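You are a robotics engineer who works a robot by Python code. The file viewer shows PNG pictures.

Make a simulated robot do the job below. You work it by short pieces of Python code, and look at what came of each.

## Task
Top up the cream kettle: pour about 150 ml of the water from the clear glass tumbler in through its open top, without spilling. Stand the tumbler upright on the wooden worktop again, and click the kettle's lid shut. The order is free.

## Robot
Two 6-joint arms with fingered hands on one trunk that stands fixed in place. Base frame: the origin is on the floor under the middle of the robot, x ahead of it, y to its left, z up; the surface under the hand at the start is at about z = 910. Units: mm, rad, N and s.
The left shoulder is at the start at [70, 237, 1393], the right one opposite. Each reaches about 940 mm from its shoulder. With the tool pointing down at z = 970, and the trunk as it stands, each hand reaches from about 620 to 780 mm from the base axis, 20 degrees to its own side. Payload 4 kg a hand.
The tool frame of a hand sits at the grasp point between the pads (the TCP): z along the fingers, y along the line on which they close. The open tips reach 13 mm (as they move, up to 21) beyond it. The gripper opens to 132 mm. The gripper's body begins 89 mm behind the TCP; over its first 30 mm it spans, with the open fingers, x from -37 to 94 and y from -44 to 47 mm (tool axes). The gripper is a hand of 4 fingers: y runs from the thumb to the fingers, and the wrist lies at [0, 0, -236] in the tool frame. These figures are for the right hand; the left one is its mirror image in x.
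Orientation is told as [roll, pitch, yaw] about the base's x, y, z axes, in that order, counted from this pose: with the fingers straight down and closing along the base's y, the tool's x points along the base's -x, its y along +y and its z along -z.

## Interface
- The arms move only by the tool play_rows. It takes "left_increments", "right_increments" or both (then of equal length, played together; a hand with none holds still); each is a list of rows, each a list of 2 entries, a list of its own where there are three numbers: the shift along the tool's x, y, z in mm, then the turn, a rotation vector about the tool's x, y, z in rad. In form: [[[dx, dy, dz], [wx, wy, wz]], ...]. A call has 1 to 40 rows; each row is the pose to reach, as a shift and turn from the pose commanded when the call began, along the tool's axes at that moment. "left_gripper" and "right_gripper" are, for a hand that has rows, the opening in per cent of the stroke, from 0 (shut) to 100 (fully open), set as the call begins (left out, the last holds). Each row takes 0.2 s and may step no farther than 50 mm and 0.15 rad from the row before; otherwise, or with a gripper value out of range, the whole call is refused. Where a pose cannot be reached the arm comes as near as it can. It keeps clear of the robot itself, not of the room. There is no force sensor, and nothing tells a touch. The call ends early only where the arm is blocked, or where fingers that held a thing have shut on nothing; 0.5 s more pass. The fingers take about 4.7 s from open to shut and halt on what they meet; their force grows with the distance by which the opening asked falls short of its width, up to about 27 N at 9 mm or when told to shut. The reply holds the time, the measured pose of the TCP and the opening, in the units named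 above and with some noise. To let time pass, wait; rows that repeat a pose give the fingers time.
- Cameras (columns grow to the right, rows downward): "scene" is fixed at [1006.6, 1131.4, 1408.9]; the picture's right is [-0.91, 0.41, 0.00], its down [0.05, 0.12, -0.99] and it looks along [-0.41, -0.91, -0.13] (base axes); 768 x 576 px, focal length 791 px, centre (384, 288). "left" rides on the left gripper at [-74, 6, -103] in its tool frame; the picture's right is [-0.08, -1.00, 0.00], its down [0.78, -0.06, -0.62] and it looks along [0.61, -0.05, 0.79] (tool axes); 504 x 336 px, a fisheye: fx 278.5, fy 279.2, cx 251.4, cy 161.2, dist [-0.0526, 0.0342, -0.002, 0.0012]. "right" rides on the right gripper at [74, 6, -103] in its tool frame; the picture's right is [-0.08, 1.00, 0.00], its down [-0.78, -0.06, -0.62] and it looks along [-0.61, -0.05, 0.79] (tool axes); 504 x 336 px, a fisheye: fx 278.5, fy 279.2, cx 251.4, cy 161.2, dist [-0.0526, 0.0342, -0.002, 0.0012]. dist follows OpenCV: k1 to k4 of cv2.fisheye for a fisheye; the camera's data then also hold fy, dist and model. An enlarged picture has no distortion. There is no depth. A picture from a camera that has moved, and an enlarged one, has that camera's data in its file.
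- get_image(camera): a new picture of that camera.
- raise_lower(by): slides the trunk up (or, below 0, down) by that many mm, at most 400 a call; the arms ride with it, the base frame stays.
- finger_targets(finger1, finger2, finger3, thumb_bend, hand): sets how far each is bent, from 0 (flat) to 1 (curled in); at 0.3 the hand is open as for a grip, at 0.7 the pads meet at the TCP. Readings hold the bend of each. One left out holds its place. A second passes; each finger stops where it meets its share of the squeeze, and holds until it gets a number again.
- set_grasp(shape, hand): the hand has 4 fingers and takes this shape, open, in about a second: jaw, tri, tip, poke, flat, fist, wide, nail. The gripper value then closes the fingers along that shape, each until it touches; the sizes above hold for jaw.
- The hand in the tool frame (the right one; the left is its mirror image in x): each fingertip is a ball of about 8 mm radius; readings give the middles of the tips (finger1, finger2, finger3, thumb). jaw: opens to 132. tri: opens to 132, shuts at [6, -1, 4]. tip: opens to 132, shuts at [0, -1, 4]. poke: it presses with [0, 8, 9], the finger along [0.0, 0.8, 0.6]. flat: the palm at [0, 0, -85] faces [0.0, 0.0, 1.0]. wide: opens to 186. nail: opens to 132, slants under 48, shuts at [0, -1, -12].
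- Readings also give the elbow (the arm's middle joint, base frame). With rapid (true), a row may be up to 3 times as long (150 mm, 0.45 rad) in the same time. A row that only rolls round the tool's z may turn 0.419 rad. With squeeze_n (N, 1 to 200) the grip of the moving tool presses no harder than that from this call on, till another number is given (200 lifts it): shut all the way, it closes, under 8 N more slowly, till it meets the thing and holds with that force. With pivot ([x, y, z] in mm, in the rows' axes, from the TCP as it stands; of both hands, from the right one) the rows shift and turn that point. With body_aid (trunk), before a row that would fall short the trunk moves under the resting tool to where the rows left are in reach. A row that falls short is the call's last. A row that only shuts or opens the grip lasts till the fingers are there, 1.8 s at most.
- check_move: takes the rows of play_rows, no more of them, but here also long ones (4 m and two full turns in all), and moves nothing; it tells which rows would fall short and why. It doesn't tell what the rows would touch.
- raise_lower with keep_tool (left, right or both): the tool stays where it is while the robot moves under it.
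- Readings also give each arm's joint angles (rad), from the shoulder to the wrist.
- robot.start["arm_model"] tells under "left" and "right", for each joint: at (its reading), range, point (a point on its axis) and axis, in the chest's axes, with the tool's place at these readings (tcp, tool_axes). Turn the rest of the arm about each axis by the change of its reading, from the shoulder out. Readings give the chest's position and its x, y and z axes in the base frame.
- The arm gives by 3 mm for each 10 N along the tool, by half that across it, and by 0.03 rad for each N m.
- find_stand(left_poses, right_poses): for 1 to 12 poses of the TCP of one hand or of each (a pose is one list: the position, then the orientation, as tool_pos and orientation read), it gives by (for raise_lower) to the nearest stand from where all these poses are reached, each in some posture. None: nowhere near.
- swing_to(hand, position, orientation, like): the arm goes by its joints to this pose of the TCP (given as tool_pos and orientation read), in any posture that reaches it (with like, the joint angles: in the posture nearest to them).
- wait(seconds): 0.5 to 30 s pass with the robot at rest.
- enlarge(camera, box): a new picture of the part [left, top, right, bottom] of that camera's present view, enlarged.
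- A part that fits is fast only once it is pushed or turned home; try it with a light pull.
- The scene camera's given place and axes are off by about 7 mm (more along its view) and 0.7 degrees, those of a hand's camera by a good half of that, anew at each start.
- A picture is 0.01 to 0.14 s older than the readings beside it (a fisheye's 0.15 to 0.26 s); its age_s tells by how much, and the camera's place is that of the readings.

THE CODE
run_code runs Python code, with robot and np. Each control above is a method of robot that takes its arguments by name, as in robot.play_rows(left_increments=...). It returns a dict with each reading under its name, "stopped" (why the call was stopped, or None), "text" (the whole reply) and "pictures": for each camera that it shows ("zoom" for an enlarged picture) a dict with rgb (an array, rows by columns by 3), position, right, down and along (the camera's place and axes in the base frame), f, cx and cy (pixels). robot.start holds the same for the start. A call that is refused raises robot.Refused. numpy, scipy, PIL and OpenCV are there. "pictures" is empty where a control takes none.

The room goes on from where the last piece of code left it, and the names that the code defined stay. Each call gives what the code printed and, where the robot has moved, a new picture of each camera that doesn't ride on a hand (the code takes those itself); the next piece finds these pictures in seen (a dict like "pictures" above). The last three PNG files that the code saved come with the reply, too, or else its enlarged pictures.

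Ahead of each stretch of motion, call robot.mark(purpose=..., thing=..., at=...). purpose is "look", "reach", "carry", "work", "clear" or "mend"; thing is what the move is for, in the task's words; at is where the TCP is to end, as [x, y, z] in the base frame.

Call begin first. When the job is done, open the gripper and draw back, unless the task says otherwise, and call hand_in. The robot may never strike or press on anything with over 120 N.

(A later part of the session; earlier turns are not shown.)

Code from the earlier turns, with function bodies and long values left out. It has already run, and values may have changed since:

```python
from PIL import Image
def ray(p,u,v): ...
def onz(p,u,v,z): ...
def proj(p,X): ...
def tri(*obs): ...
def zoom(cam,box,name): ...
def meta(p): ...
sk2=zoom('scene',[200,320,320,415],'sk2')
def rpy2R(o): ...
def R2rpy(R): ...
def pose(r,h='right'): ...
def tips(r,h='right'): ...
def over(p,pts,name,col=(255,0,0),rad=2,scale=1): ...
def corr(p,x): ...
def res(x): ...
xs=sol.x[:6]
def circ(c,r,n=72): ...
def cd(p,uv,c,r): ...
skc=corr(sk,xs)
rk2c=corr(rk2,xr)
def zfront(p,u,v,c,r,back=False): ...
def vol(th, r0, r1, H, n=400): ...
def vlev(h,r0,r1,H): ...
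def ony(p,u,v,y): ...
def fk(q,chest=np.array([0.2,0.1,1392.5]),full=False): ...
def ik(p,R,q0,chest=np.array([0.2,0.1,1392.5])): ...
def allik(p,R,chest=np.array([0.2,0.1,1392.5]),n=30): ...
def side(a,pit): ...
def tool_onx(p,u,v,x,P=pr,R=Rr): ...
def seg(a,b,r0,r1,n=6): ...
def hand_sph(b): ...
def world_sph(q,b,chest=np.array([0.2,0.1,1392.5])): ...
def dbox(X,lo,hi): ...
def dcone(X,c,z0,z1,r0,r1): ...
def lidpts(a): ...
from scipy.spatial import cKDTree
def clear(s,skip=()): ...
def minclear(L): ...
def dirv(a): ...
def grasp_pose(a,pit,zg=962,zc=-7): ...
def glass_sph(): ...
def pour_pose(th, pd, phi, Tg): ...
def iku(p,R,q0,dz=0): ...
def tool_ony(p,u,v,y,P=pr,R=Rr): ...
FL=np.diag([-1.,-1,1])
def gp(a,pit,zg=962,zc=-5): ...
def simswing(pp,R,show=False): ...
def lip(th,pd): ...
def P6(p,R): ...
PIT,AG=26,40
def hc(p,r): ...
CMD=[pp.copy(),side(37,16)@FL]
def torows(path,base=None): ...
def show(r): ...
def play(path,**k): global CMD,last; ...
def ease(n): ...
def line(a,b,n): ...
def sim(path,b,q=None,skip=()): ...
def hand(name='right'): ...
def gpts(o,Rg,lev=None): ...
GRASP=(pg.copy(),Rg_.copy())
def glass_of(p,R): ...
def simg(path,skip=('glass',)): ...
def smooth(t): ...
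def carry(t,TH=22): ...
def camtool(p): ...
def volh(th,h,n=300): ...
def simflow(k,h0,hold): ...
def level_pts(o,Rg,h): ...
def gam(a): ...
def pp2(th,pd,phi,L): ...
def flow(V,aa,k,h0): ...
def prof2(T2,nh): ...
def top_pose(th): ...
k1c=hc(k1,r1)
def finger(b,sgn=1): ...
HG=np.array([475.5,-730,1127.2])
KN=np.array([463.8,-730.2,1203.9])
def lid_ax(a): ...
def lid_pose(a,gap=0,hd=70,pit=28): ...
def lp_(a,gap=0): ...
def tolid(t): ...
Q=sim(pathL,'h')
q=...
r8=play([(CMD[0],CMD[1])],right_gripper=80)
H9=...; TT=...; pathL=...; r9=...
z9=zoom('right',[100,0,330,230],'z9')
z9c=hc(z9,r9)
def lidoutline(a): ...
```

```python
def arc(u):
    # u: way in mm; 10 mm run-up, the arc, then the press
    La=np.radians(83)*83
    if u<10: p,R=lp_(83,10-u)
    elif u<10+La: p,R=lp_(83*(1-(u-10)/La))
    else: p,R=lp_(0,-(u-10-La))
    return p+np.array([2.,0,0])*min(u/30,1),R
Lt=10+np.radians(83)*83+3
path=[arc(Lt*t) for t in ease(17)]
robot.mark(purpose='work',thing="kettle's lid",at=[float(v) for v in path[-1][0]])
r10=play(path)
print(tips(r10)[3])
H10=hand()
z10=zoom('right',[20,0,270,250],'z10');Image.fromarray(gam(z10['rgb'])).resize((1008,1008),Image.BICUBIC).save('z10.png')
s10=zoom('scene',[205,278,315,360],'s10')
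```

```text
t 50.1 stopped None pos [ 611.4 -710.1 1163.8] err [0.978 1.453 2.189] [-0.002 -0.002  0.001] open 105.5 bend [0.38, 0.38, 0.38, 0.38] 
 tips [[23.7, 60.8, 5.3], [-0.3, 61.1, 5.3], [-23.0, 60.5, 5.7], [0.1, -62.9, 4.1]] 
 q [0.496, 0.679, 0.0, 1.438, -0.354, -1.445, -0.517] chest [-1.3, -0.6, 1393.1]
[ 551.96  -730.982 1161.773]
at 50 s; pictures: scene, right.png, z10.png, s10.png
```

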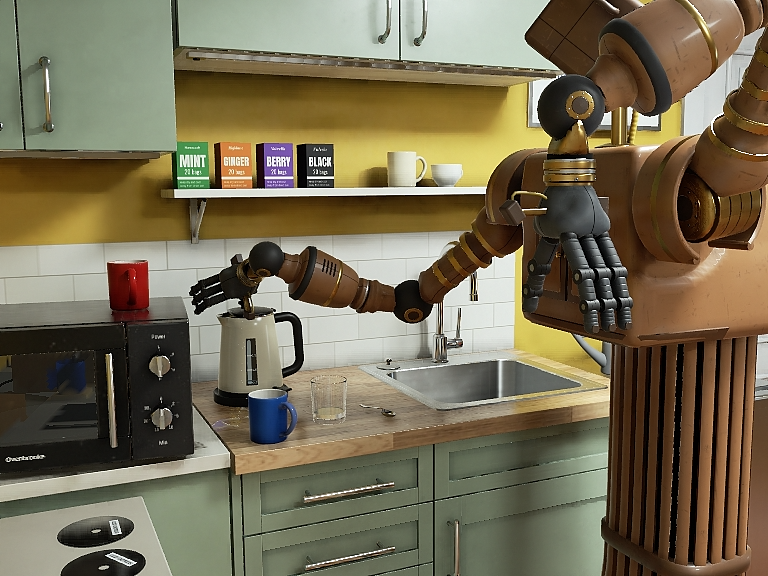

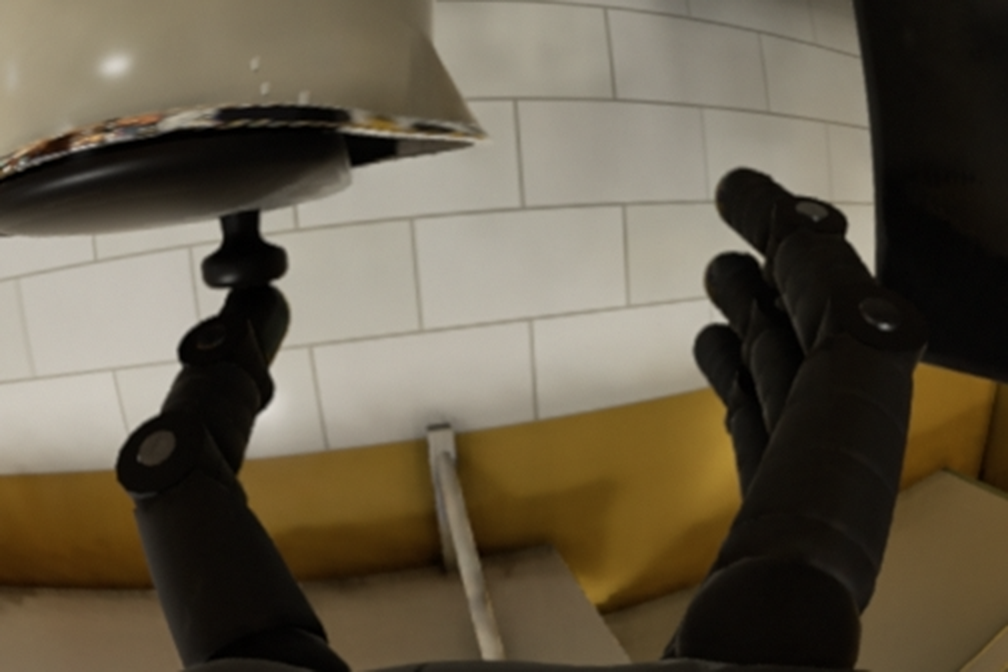

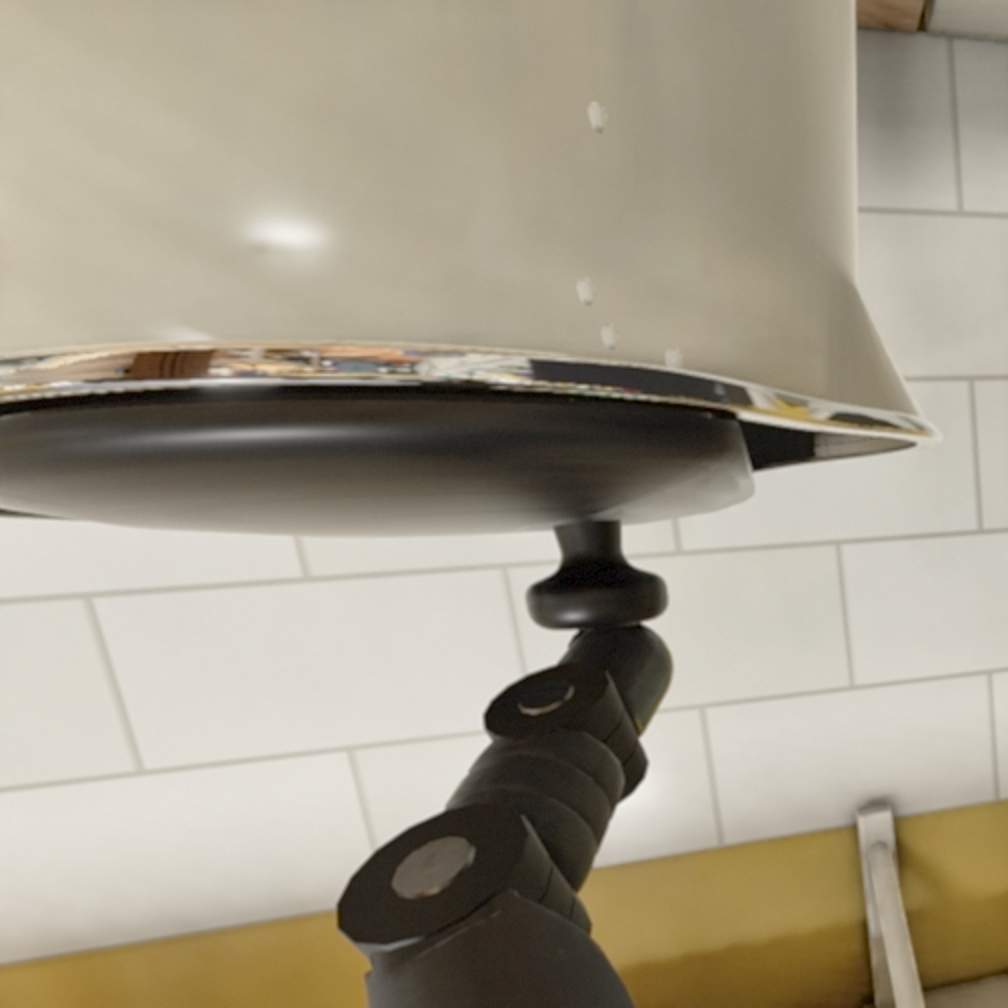

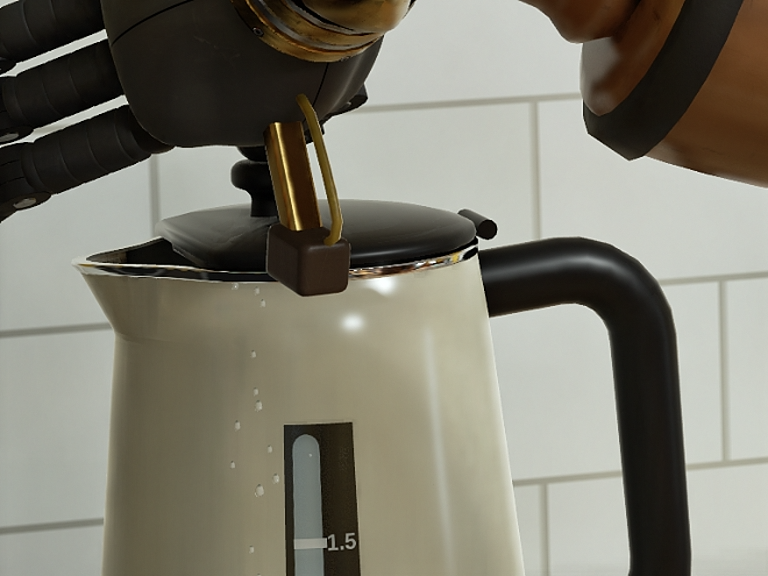

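```python
p0,R0_=CMD[0].copy(),CMD[1].copy()
def away(t):
    p3=np.array([535,-585,1215.]);p1=p0+[-5,3,45];p2_=p3+[25,-55,5]
    return (1-t)**3*p0+3*(1-t)**2*t*p1+3*(1-t)*t*t*p2_+t**3*p3,side(74-6*t*t,27-7*t*t)@FL
path=[away(t) for t in ease(11)]
sim(path,.3,skip=('lid',))
robot.mark(purpose='clear',thing="kettle's lid",at=[float(v) for v in path[-1][0]])
r11=play(path,right_gripper=100)
H11=hand()
s11=zoom('scene',[205,278,315,360],'s11')
s12=zoom('scene',[190,280,430,460],'s12')
```

```text
qmin [ 0.23   0.665  0.     1.445 -0.451 -1.729 -0.567] qmax [ 0.498  0.725  0.     2.043 -0.321 -1.453 -0.521] dq [0.048 0.019 0.    0.097 0.035 0.05  0.01 ]
{'top': 162, 'mug': 166, 'mw': 17, 'kettle': 29, 'shelf': 160, 'cupb': 218, 'wall': 205, 'spoon': 174, 'tap': 250, 'glass': 152}
t 52.8 stopped None pos [ 534.1 -586.2 1216.2] err [-0.9 -1.2  1.2] [-0.001 -0.003  0.001] open 131.9 bend [0.3, 0.3, 0.3, 0.3] 
 tips [[23.4, 73.7, 5.3], [-0.3, 74.2, 5.2], [-22.8, 74.2, 4.8], [-0.3, -75.8, 3.5]] 
 q [0.227, 0.668, 0.0, 2.047, -0.45, -1.73, -0.562] chest [-1.1, -0.5, 1393.7]
at 53 s; pictures: scene, right.png, s11.png, s12.png
```

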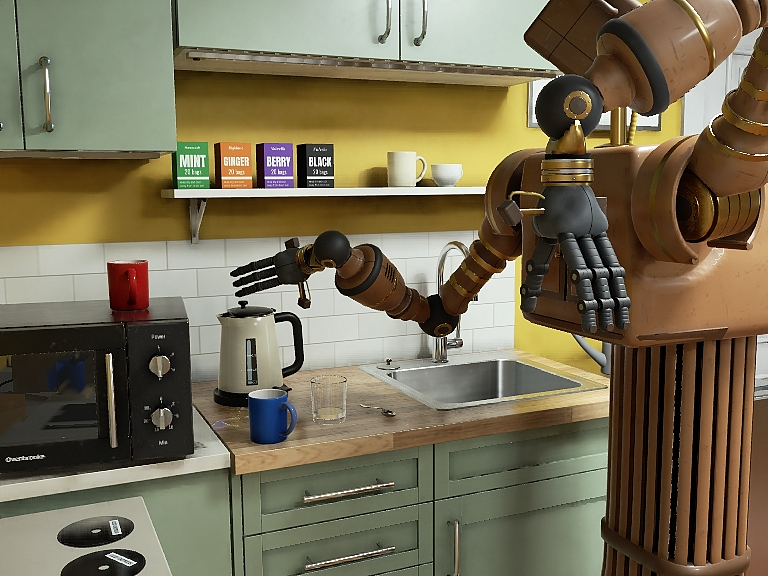

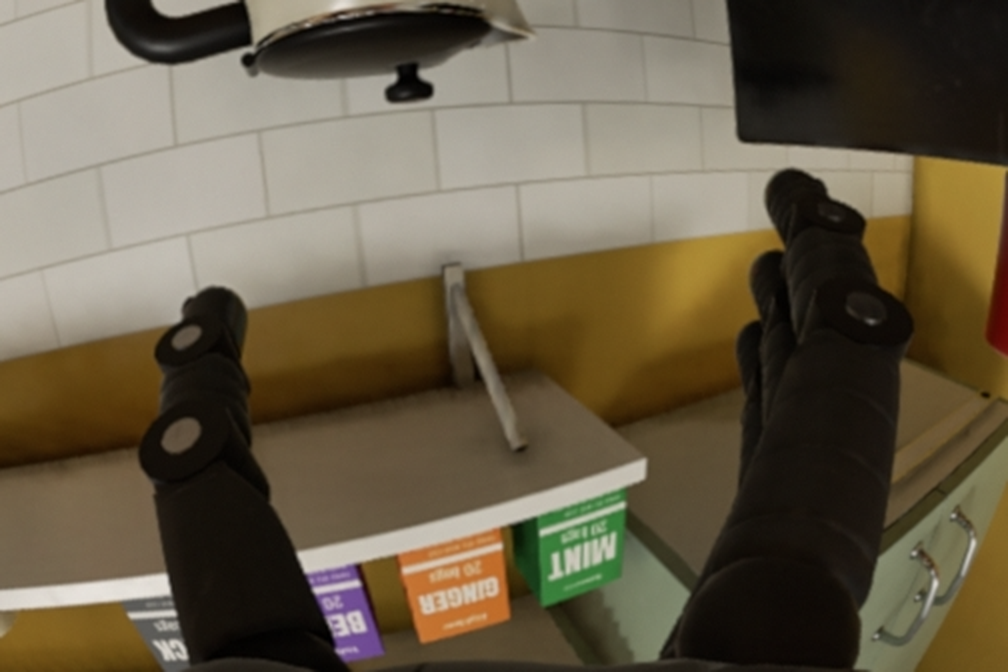

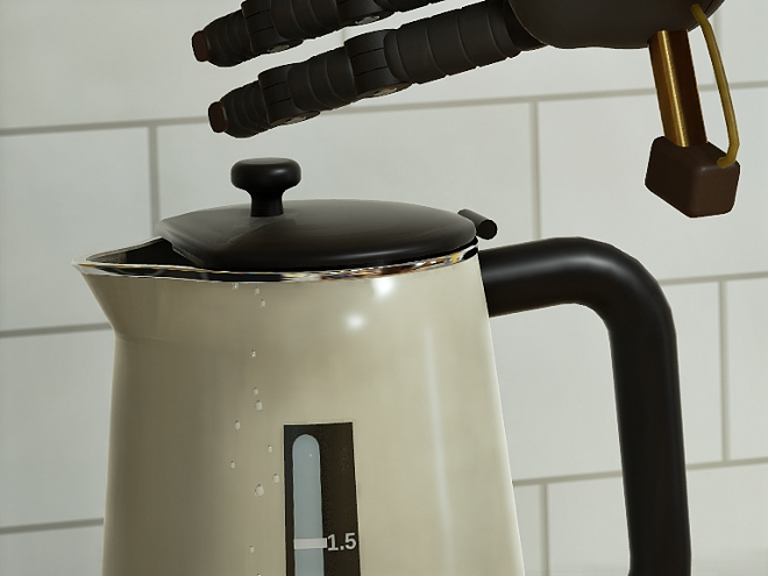

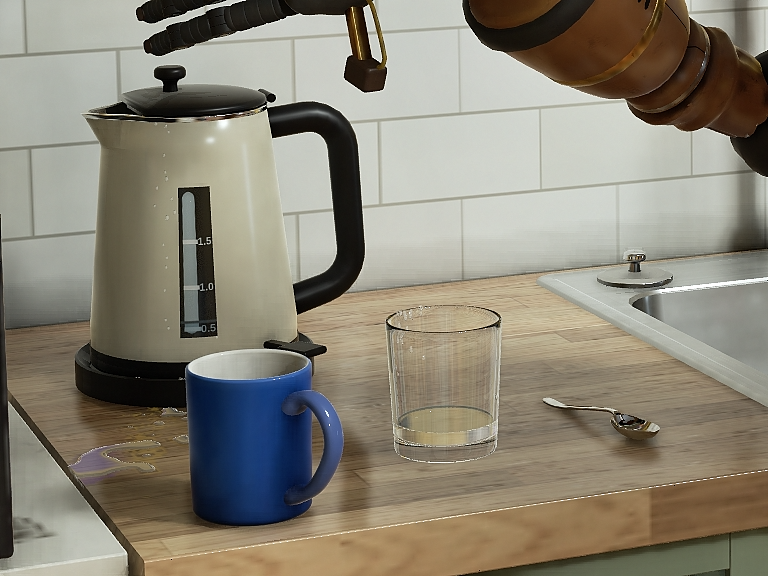

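```python
z=robot.enlarge(camera='right',box=[115,0,275,70])['pictures']['zoom']
Image.fromarray(gam(z['rgb'])[::-1,::-1]).resize((1008,1008),Image.BICUBIC).save('z11.png')
sk7=robot.enlarge(camera='scene',box=[200,320,320,415])['pictures']['zoom']
Image.fromarray(np.hstack([gam(p['rgb'][340:460,280:600]) for p in (sk2,sk7)])).resize((1600,300),Image.BICUBIC).save('cmp.png')
s11c=corr(s11,xs)
k=ony(s11c,266,174,-730.3);print(k,np.degrees(np.arctan2(KN[2]-HG[2],KN[0]-HG[0])-np.arctan2(k[2]-HG[2],k[0]-HG[0])))
s13=zoom('scene',[288,360,368,435],'s13')
```

```text
[ 549.682 -730.3   1149.246] 82.12173085997293
at 53 s; pictures: z11.png, cmp.png, s13.png
```

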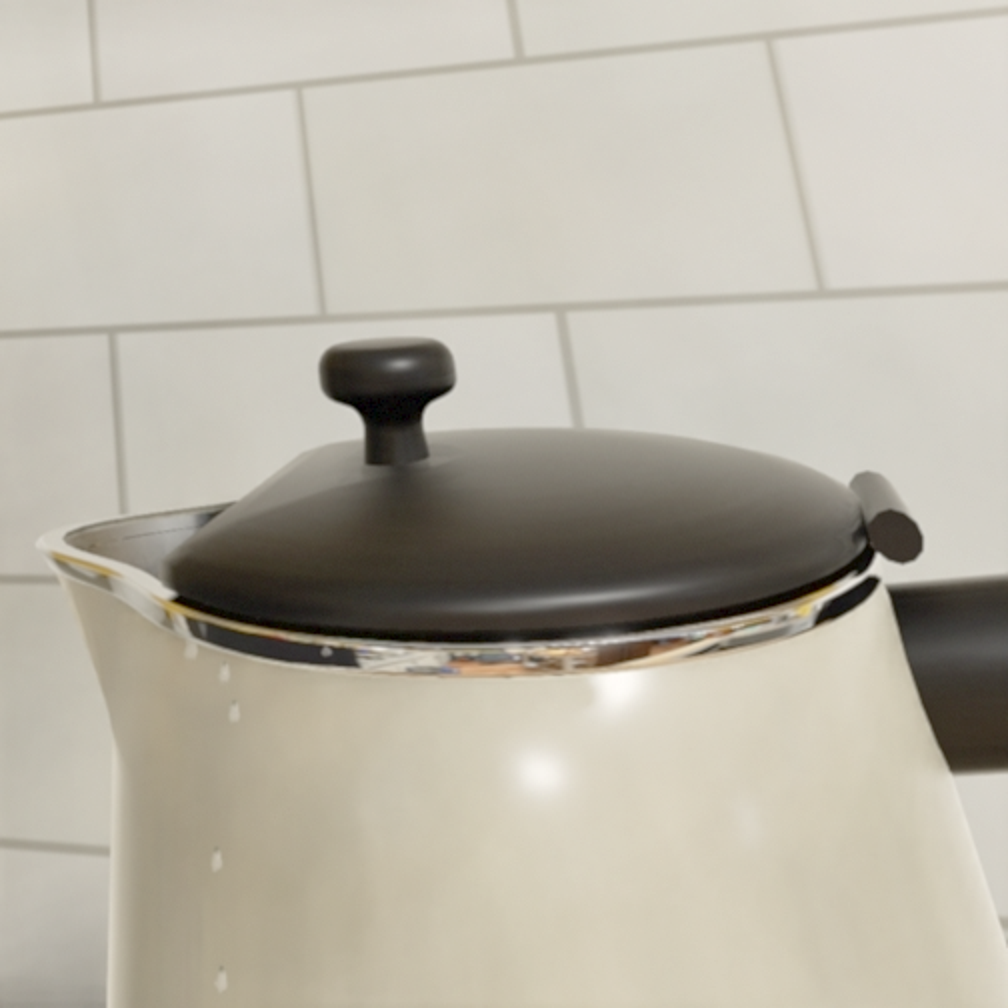

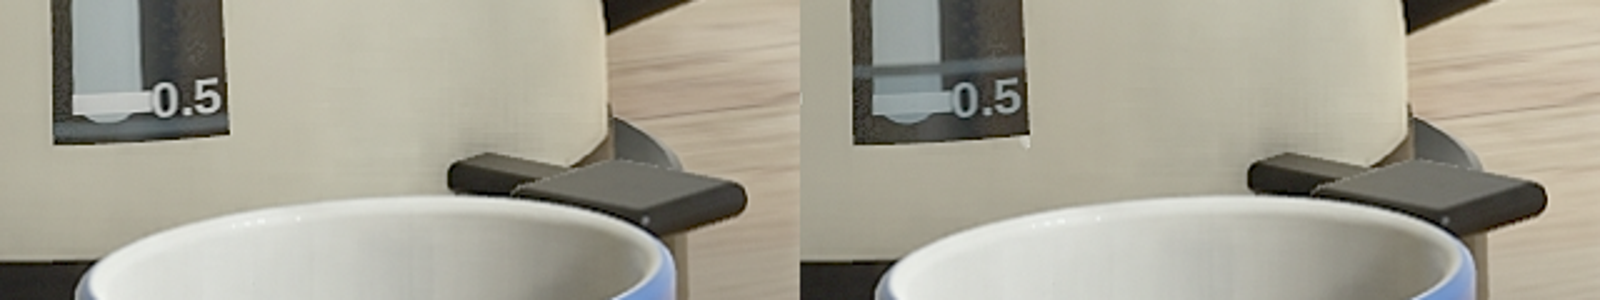

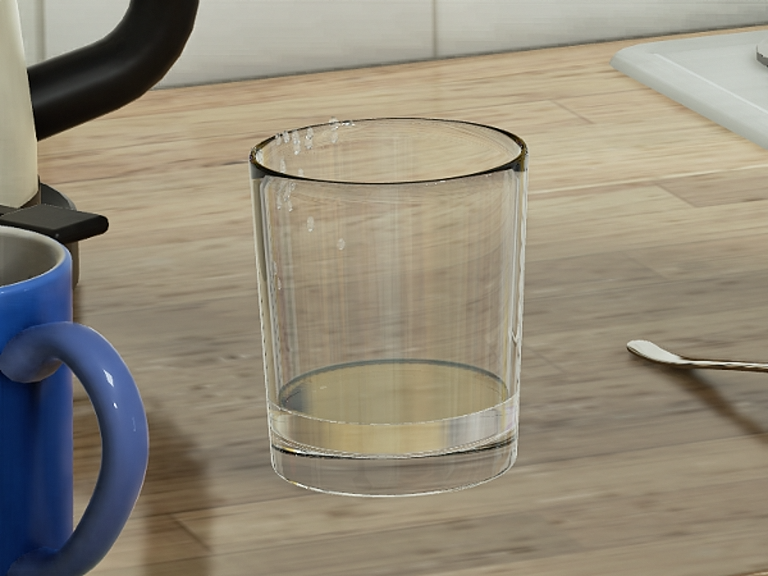

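Request:
hand_in()

```text
Handed in.
```

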